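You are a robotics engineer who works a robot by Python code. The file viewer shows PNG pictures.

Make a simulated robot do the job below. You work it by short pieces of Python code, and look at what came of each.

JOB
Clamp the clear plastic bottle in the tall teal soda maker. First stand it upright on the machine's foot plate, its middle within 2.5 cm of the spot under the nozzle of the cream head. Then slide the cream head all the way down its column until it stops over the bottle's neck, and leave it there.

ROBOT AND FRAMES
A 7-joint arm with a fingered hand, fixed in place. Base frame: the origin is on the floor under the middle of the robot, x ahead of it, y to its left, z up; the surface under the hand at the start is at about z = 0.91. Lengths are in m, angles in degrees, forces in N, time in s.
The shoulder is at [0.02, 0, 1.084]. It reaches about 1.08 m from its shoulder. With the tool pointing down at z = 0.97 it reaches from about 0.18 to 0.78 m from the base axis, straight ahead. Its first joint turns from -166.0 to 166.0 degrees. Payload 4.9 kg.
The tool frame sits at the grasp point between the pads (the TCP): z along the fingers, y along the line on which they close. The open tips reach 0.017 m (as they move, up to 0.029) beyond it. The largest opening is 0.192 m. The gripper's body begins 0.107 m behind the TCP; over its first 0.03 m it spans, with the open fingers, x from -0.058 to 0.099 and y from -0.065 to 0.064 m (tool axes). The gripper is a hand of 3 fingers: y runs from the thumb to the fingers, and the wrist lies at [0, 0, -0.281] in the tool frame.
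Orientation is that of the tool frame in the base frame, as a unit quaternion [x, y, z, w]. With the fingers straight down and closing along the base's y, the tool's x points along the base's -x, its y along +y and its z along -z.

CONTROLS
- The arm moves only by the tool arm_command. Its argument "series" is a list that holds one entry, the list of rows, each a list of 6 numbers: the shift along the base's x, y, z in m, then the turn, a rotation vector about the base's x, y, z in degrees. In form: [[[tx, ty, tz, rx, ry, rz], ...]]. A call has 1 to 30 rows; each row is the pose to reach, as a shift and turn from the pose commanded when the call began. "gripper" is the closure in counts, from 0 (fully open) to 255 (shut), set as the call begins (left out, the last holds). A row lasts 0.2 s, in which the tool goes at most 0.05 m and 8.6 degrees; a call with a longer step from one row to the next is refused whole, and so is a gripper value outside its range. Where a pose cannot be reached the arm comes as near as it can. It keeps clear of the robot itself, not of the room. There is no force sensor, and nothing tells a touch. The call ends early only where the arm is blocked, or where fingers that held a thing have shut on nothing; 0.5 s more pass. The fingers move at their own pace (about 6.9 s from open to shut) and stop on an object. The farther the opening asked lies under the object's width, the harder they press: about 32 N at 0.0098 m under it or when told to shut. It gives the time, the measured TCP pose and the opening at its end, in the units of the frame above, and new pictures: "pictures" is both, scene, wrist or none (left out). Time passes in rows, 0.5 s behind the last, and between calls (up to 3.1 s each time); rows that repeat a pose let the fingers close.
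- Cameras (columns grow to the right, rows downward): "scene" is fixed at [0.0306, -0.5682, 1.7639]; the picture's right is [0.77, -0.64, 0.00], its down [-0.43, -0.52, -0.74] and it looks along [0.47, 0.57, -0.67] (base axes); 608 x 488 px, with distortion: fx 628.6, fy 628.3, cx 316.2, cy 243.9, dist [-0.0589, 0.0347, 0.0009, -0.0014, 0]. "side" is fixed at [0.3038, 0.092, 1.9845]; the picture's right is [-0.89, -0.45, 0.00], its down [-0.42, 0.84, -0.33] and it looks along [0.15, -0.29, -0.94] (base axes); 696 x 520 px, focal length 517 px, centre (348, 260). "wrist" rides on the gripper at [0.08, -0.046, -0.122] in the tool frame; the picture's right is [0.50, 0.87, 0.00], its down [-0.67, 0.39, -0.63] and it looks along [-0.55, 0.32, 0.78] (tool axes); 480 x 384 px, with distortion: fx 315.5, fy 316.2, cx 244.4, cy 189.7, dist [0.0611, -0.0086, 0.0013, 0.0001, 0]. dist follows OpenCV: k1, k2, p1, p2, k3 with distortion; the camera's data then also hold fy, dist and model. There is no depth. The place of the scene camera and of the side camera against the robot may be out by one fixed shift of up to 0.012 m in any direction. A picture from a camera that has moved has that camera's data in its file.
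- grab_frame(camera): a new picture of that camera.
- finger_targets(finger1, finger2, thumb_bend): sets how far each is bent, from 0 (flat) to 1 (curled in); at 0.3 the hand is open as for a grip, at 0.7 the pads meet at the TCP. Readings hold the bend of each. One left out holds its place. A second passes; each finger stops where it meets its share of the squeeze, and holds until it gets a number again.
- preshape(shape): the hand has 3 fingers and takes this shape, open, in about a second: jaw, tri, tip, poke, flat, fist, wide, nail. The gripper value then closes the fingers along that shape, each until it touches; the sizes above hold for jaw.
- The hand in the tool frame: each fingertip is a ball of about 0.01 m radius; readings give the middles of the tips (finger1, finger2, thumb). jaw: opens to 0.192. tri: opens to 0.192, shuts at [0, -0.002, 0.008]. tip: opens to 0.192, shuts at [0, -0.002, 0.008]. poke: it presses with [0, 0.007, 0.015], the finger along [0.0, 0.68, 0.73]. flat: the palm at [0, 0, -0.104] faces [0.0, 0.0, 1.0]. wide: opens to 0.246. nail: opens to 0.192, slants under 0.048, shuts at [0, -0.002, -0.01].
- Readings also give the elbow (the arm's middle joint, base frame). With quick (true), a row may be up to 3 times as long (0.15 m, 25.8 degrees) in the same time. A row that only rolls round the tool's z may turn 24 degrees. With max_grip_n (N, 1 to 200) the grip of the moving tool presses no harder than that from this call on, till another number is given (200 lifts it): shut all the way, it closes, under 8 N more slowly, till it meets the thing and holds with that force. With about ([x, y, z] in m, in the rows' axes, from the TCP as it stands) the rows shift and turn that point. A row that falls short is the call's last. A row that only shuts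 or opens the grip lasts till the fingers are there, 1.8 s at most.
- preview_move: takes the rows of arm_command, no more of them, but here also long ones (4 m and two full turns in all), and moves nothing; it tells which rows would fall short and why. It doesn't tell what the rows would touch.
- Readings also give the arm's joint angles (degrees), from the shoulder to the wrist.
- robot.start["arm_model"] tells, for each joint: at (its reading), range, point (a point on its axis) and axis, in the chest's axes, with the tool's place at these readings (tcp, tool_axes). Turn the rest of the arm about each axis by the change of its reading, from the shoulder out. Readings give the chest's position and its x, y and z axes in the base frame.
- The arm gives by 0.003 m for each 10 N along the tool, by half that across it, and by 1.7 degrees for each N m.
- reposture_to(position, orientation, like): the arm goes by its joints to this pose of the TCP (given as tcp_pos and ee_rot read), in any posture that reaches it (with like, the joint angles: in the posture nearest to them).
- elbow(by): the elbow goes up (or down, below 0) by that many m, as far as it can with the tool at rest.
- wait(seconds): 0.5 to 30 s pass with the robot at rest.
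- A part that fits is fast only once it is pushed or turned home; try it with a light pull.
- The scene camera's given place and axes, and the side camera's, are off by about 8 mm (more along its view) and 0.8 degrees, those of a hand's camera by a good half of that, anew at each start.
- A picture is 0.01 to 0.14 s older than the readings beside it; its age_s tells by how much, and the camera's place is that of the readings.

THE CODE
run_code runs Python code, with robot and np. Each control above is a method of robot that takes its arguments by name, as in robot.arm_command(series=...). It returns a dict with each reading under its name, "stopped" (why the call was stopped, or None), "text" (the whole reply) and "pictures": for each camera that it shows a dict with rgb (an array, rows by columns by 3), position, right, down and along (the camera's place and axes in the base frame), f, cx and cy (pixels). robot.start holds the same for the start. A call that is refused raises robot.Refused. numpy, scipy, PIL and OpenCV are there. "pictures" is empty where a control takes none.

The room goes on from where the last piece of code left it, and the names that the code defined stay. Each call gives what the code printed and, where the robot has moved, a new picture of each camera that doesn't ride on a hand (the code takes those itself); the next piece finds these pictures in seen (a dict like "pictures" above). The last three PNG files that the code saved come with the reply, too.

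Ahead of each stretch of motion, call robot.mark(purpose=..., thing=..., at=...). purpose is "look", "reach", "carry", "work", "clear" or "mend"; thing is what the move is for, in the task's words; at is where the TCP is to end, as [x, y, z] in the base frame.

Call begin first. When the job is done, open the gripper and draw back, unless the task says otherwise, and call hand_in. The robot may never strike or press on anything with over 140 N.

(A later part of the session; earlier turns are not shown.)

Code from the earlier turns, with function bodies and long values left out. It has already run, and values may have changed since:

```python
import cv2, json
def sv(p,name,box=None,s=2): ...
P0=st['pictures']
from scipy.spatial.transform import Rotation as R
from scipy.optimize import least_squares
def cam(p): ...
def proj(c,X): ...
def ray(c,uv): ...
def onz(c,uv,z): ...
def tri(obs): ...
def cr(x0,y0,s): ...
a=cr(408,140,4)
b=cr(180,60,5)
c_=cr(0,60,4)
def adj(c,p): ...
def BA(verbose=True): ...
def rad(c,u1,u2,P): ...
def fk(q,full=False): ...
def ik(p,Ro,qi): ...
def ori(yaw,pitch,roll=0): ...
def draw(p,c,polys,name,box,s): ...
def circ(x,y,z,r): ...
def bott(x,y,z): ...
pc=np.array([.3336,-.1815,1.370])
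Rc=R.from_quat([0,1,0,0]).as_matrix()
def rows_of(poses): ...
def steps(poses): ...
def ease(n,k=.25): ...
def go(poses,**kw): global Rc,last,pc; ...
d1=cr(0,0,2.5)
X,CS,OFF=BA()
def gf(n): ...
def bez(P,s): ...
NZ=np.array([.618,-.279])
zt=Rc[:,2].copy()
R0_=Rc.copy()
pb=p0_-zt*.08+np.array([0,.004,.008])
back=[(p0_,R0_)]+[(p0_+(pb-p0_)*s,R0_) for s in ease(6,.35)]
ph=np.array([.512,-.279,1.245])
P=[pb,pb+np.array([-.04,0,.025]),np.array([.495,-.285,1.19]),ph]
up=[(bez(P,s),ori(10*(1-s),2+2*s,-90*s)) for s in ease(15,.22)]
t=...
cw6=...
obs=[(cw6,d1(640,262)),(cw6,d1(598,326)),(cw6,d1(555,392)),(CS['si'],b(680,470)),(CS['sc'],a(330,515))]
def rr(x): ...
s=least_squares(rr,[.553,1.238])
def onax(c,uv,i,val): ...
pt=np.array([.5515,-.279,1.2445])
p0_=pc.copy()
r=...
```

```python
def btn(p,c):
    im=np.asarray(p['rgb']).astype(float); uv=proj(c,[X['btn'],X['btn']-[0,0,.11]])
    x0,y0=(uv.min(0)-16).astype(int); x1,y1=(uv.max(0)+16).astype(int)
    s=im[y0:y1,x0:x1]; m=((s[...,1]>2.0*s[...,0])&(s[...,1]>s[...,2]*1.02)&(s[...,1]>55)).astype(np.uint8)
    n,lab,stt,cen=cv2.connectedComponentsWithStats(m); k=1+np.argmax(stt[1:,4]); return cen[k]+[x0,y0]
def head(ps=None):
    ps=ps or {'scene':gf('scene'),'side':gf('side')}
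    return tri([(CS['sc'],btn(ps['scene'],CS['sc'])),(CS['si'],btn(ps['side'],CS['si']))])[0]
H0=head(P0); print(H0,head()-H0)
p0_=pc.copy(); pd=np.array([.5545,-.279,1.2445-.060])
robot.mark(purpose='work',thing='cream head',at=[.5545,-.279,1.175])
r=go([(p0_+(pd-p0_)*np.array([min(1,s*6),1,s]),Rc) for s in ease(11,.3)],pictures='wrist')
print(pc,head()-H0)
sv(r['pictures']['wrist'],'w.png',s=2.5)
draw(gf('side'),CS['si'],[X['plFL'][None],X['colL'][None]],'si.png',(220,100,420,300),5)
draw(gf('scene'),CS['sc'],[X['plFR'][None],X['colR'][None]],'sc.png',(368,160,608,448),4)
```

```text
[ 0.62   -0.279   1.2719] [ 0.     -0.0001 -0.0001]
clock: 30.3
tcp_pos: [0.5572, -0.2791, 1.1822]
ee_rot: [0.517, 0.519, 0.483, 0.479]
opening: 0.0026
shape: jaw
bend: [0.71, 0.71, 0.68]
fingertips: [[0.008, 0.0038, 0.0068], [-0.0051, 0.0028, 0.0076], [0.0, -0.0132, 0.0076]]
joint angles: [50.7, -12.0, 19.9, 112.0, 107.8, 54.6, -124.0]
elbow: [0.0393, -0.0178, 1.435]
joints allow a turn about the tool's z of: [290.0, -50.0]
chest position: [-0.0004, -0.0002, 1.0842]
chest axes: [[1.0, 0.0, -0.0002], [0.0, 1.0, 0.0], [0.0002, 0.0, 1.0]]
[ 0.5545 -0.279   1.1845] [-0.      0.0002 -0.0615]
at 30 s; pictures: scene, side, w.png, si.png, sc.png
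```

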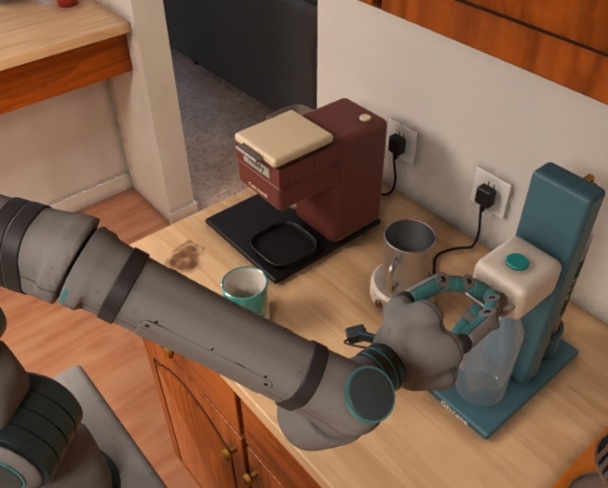

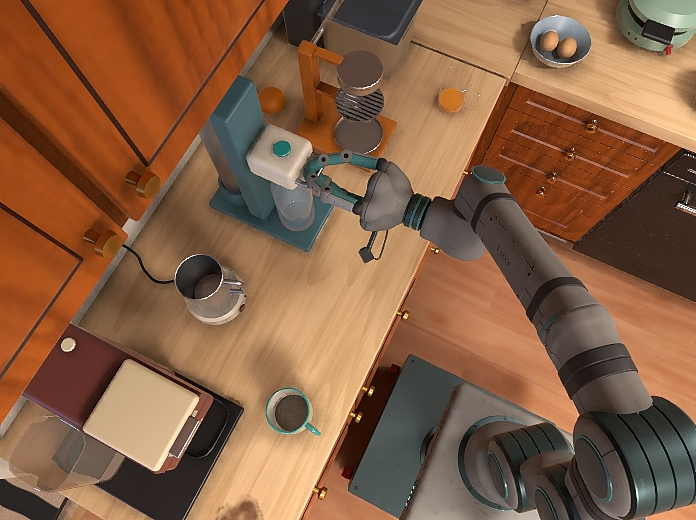

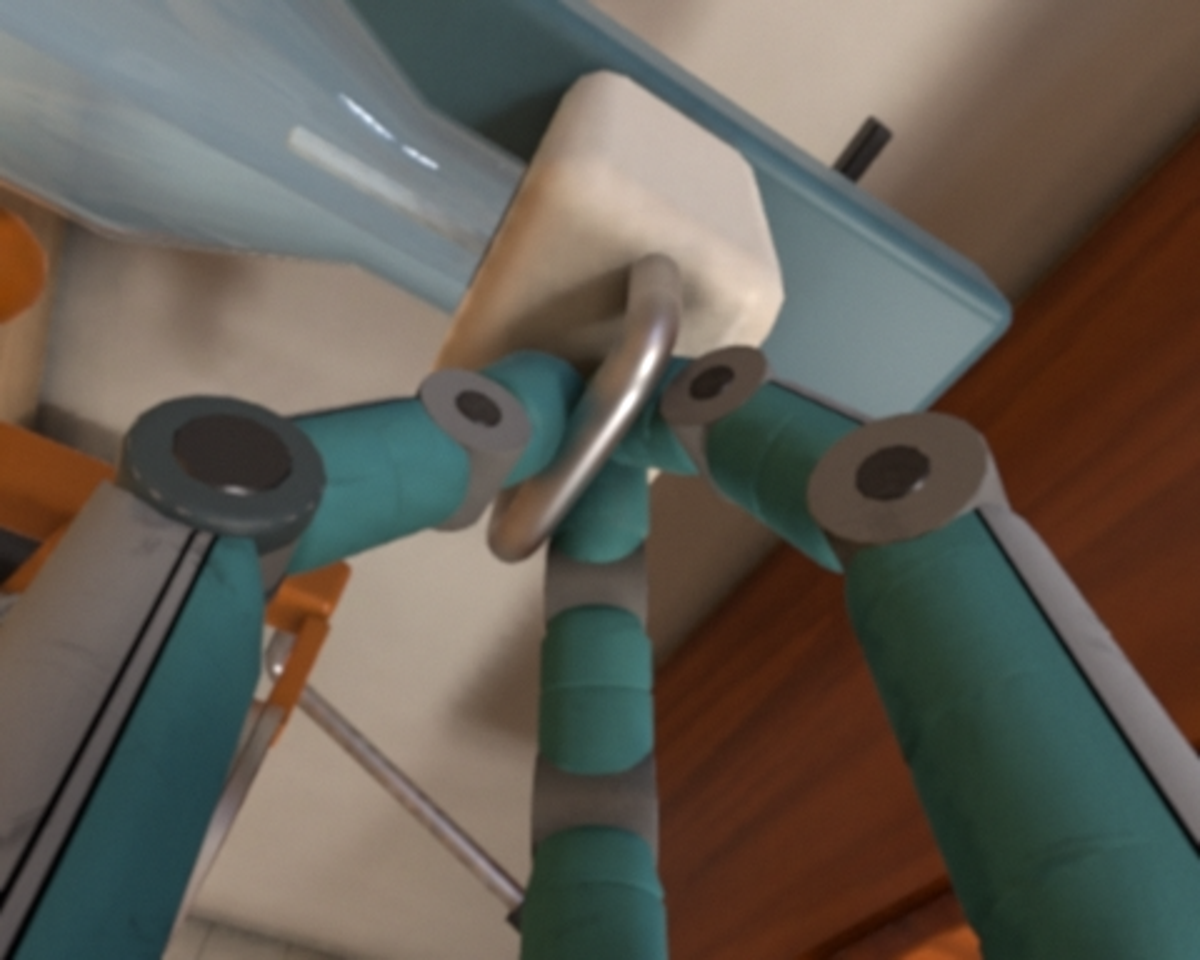

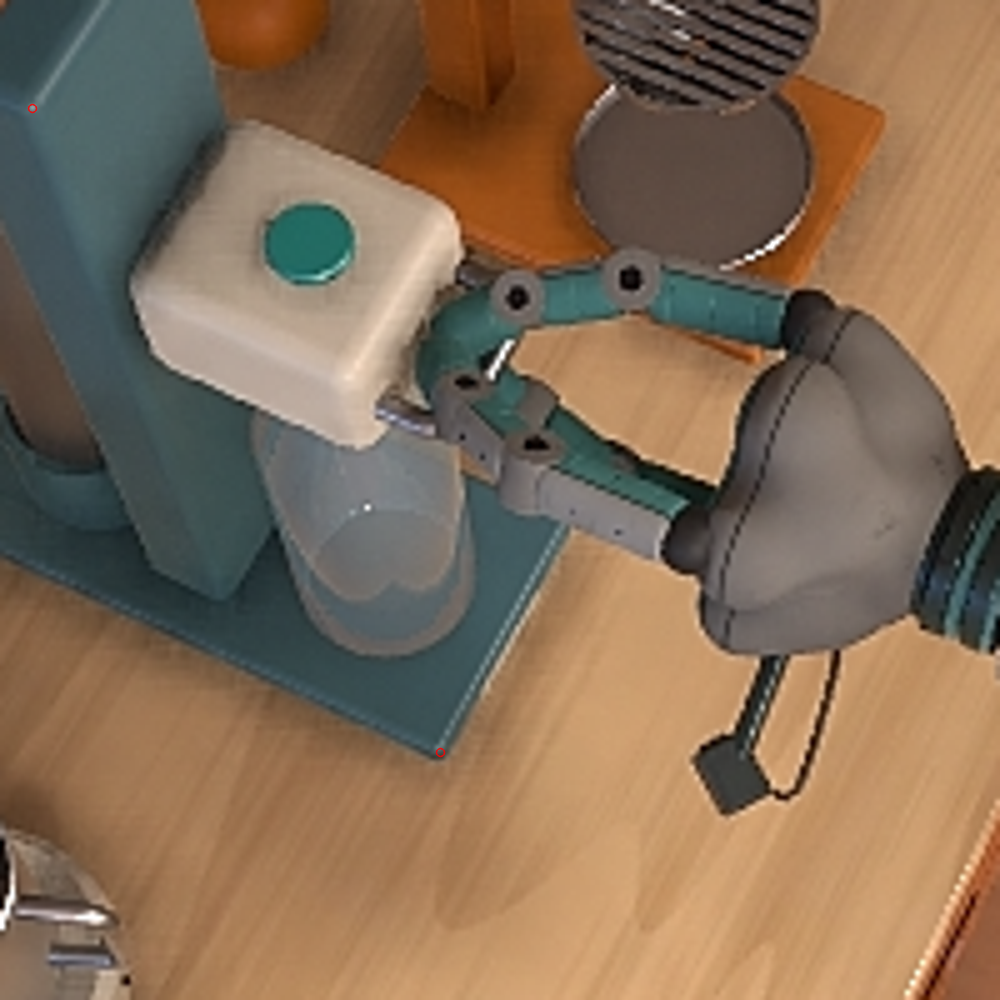

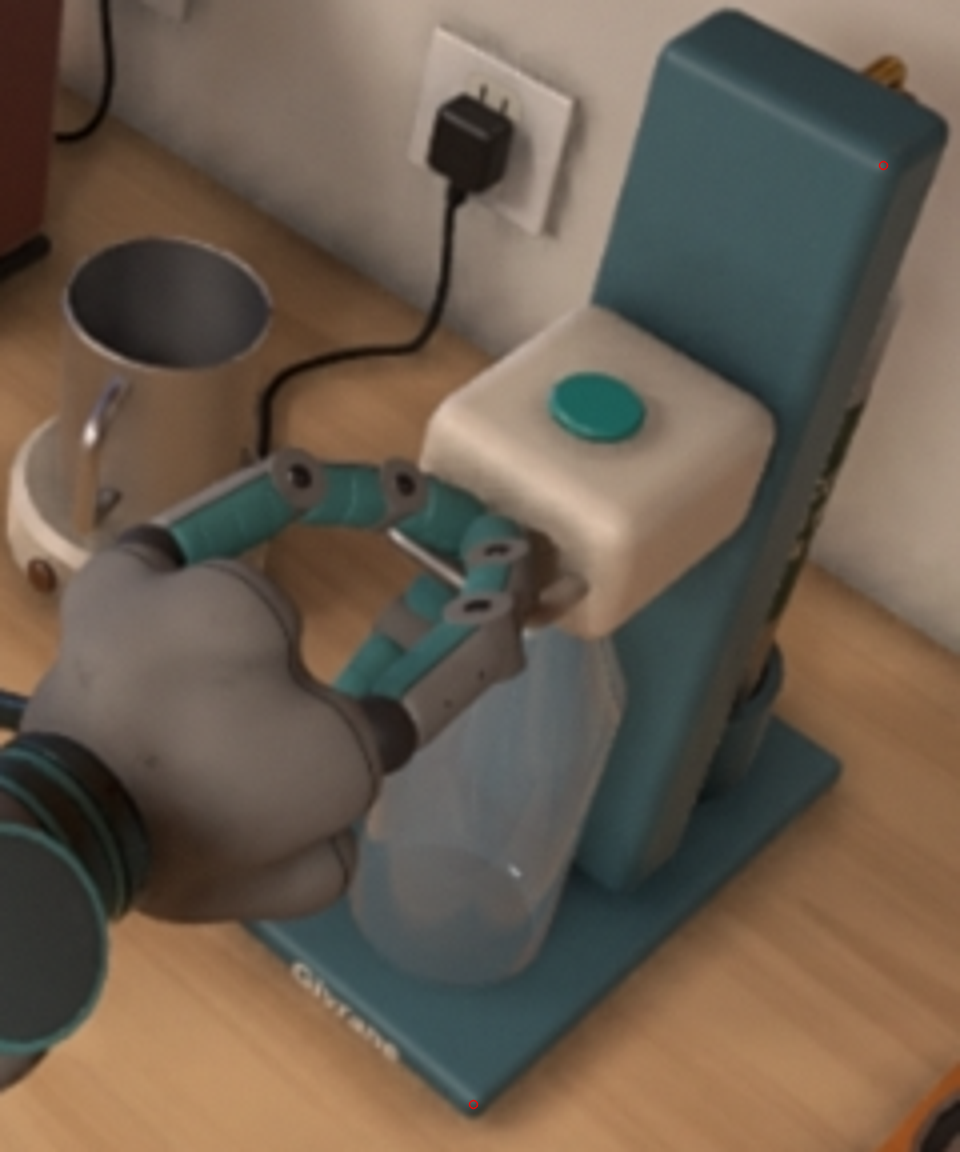

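```python
p0_=pc.copy()
r=go([(p0_+np.array([0,0,-.010])*s,Rc) for s in (.3,.6,.85,1)],pictures='wrist')
print(pc,head()-H0)
sv(r['pictures']['wrist'],'w.png',s=2.5)
draw(gf('scene'),CS['sc'],[X['plFR'][None],X['colR'][None]],'sc.png',(368,160,608,448),4)
```

```text
clock: 31.5
tcp_pos: [0.5567, -0.2782, 1.1794]
ee_rot: [0.514, 0.518, 0.485, 0.483]
opening: 0.0027
shape: jaw
bend: [0.7, 0.71, 0.68]
fingertips: [[0.0079, 0.0042, 0.0075], [-0.0052, 0.0039, 0.0076], [-0.001, -0.0105, 0.0054]]
joint angles: [50.9, -11.8, 20.5, 112.0, 108.8, 55.1, -125.4]
elbow: [0.0386, -0.0191, 1.4339]
joints allow a turn about the tool's z of: [300.0, -50.0]
chest position: [-0.0005, -0.0001, 1.0842]
chest axes: [[1.0, 0.0, -0.0001], [0.0, 1.0, -0.0001], [0.0001, 0.0001, 1.0]]
[ 0.5545 -0.279   1.1745] [ 0.0002  0.0001 -0.0636]
at 32 s; pictures: scene, side, w.png, sc.png
```

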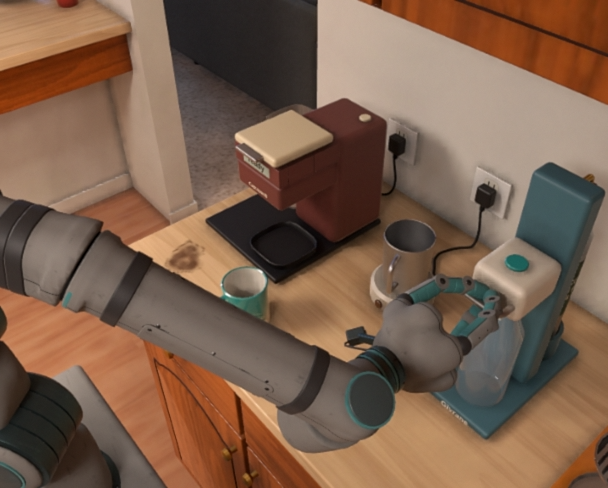

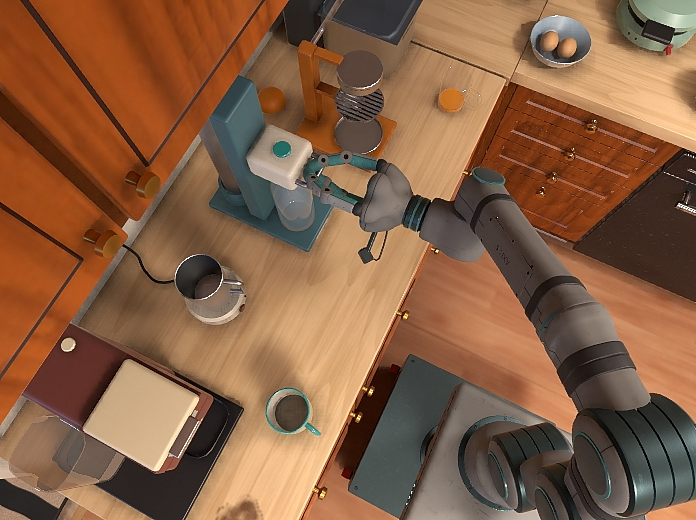

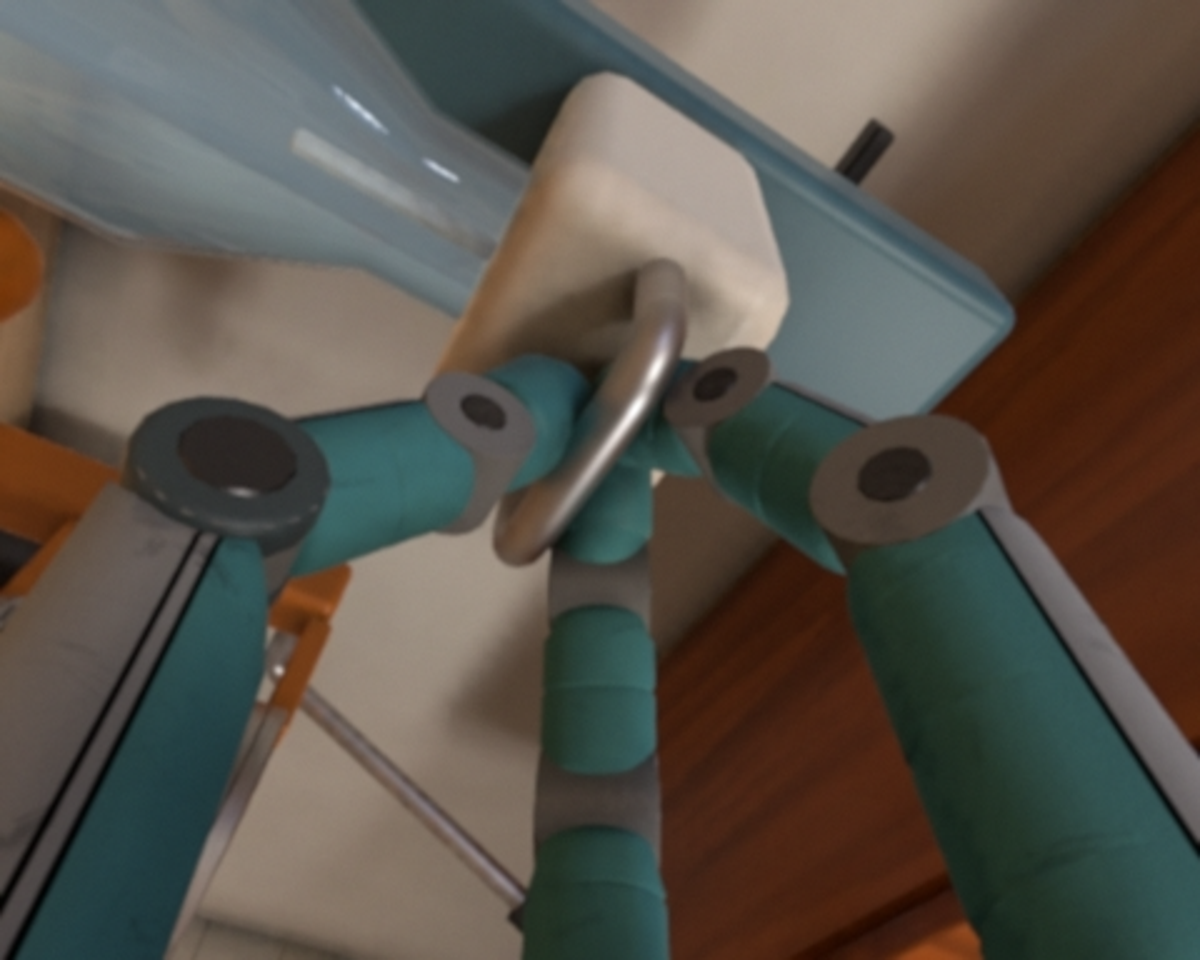

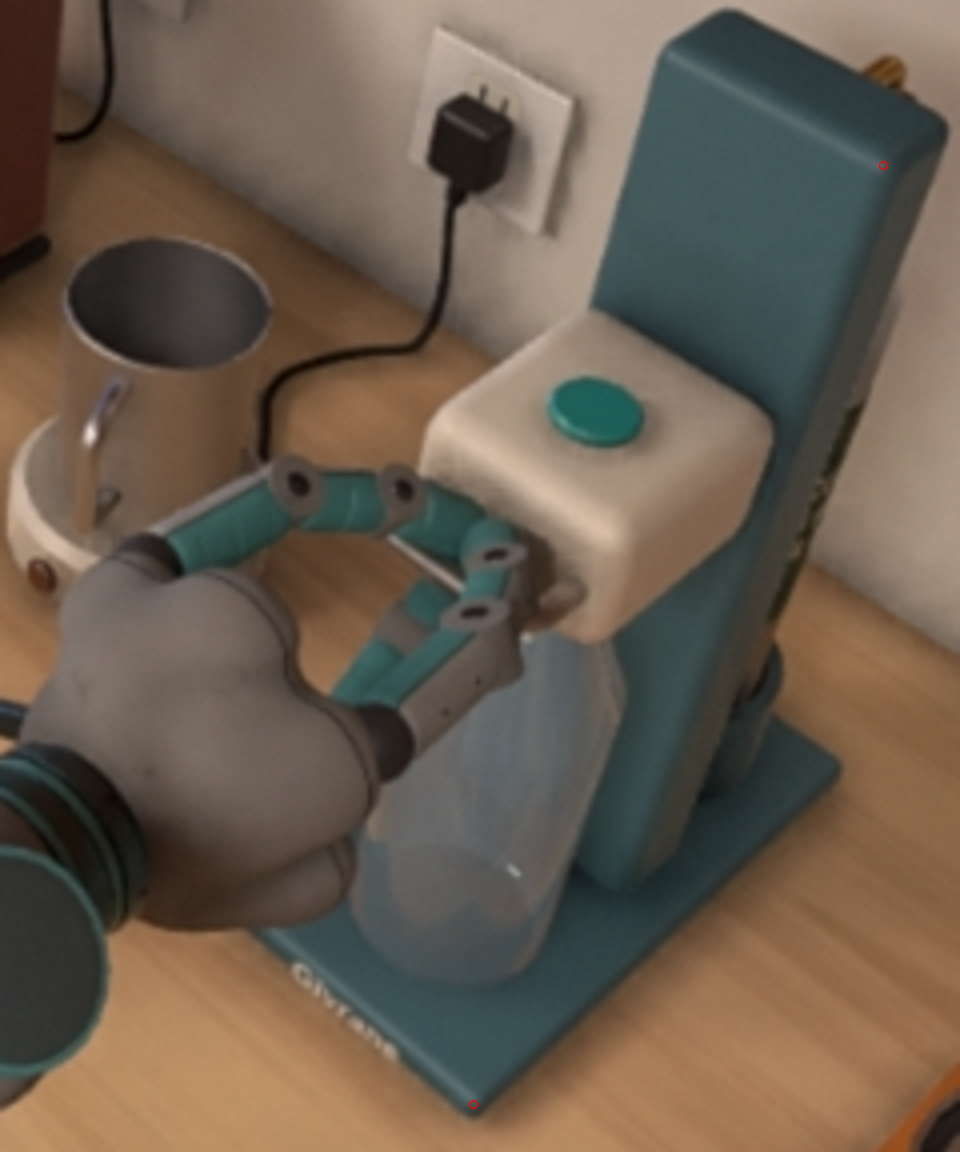

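```python
p0_=pc.copy(); pe=np.array([.445,-.285,1.19])
P=[p0_,p0_+np.array([-.015,0,.012]),pe+np.array([.04,0,-.003]),pe]
poses=[(p0_,Rc)]+[(bez(P,s),Rc) for s in ease(9,.4)]
t=robot.preview_move(series=[rows_of(poses)])['text']; print(t)
if 'every row' in t:
    robot.mark(purpose='clear',thing='cream head',at=pe.tolist())
    r=go(poses[:1],gripper=165)
    if r['opening']>.045: r=go(poses[1:],gripper=0,pictures='wrist'); sv(r['pictures']['wrist'],'w.png',s=2.5)
    print(head()-H0)
    draw(gf('side'),CS['si'],[circ(*NZ,.936,.039),X['plFL'][None]],'si.png',(220,100,420,300),5)
    draw(gf('scene'),CS['sc'],[circ(*NZ,.936,.039),X['plFR'][None]],'sc.png',(368,160,608,448),4)
```

```text
every row is in reach
fingertips at the last pose, as now bent (base frame): [[0.452, -0.277, 1.193], [0.453, -0.29, 1.193], [0.45, -0.285, 1.179]]
clock: 32.8
tcp_pos: [0.5537, -0.2783, 1.1745]
ee_rot: [0.516, 0.518, 0.483, 0.481]
opening: 0.0685
shape: jaw
bend: [0.56, 0.56, 0.56]
fingertips: [[0.0384, 0.0223, 0.0082], [-0.0384, 0.0213, 0.008], [0.001, -0.0446, 0.0072]]
joint angles: [51.1, -11.8, 20.7, 112.3, 108.6, 55.3, -125.5]
elbow: [0.0386, -0.0191, 1.4339]
joints allow a turn about the tool's z of: [300.0, -50.0]
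chest position: [-0.0006, -0.0002, 1.0842]
chest axes: [[1.0, 0.0, 0.0], [0.0, 1.0, 0.0], [0.0, 0.0, 1.0]]
clock: 34.9
tcp_pos: [0.4472, -0.2862, 1.1903]
ee_rot: [0.517, 0.519, 0.483, 0.481]
opening: 0.1921
shape: jaw
bend: [0.3, 0.3, 0.3]
fingertips: [[0.0913, 0.053, 0.0076], [-0.0922, 0.0524, 0.008], [0.0001, -0.1061, 0.0082]]
joint angles: [64.9, -22.0, 19.4, 120.9, 98.6, 66.2, -119.2]
elbow: [0.0057, 0.0331, 1.434]
joints allow a turn about the tool's z of: [290.0, -50.0]
chest position: [-0.0006, -0.0002, 1.0842]
chest axes: [[1.0, 0.0, 0.0], [0.0, 1.0, 0.0], [0.0, 0.0, 1.0]]
[ 0.0002  0.0001 -0.0635]
at 35 s; pictures: scene, side, w.png, si.png, sc.png
```

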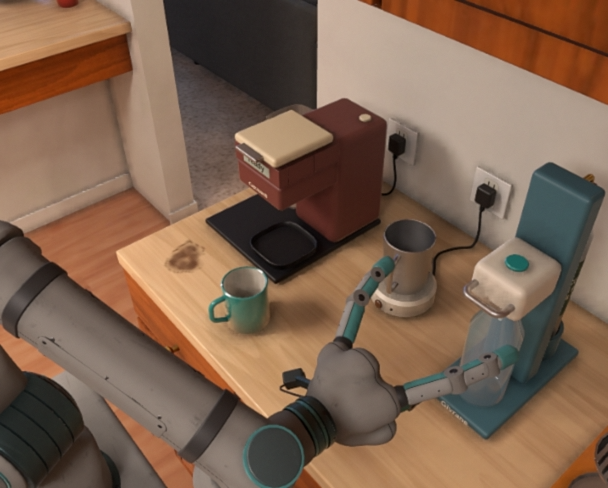

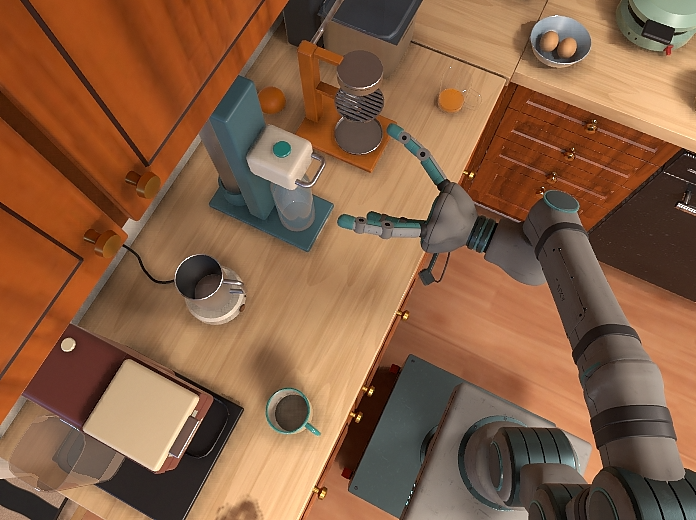

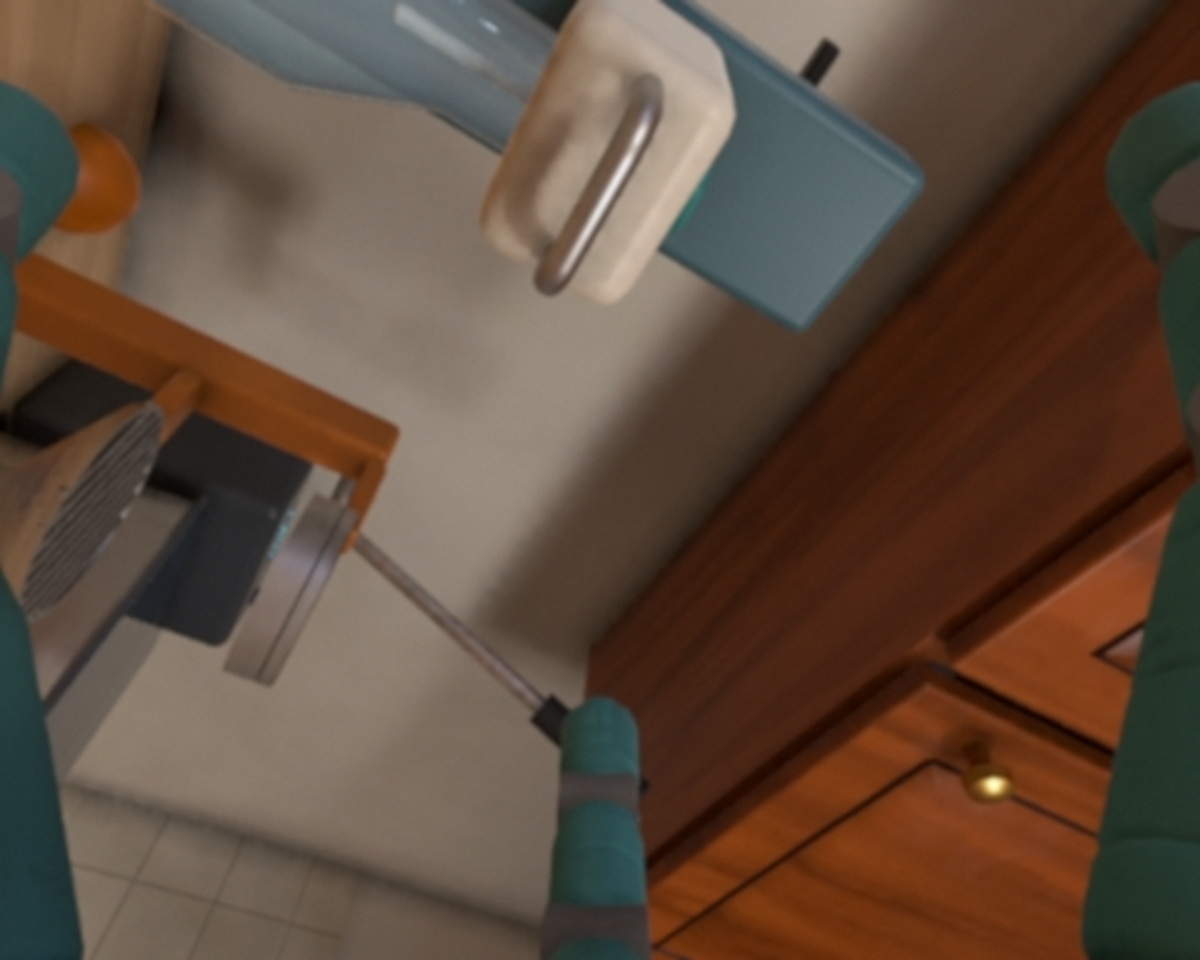

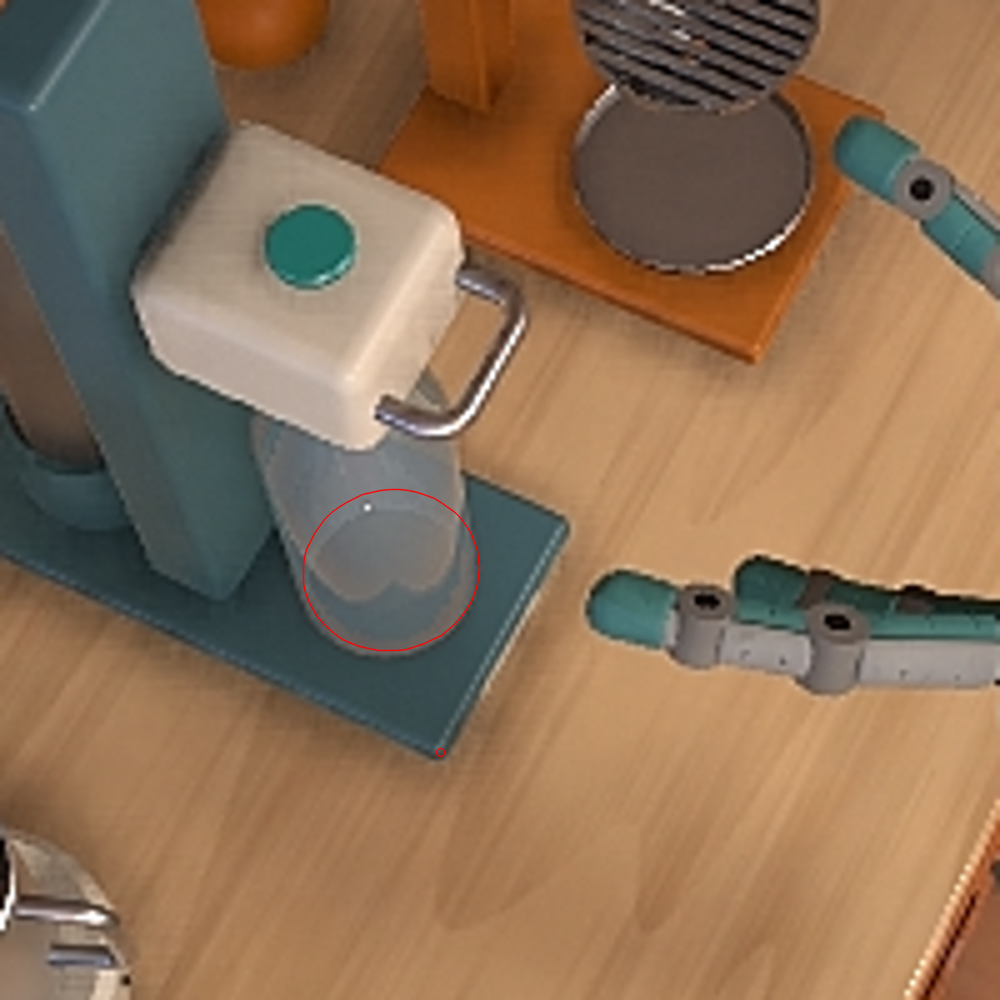

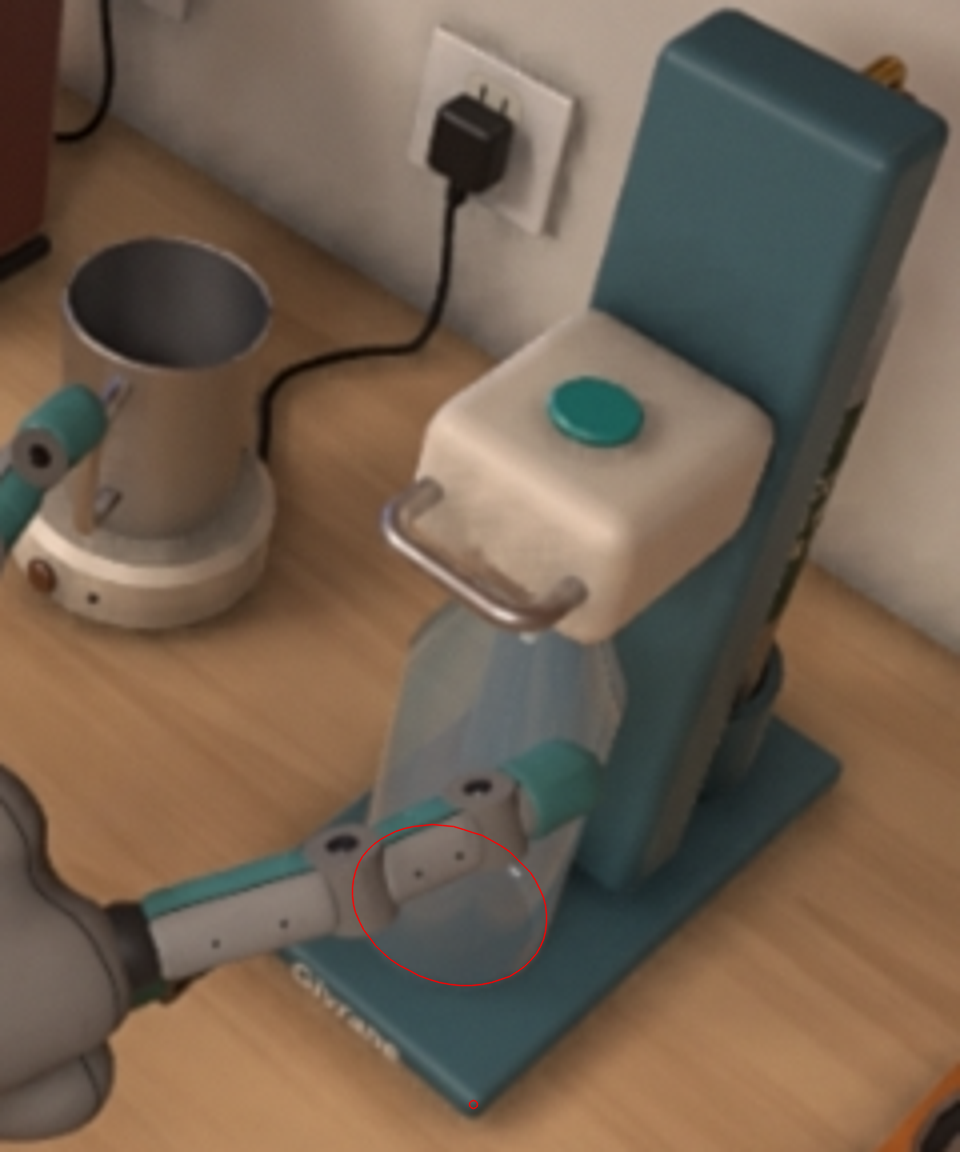

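Request:
hand_in()

```text
Handed in.
```

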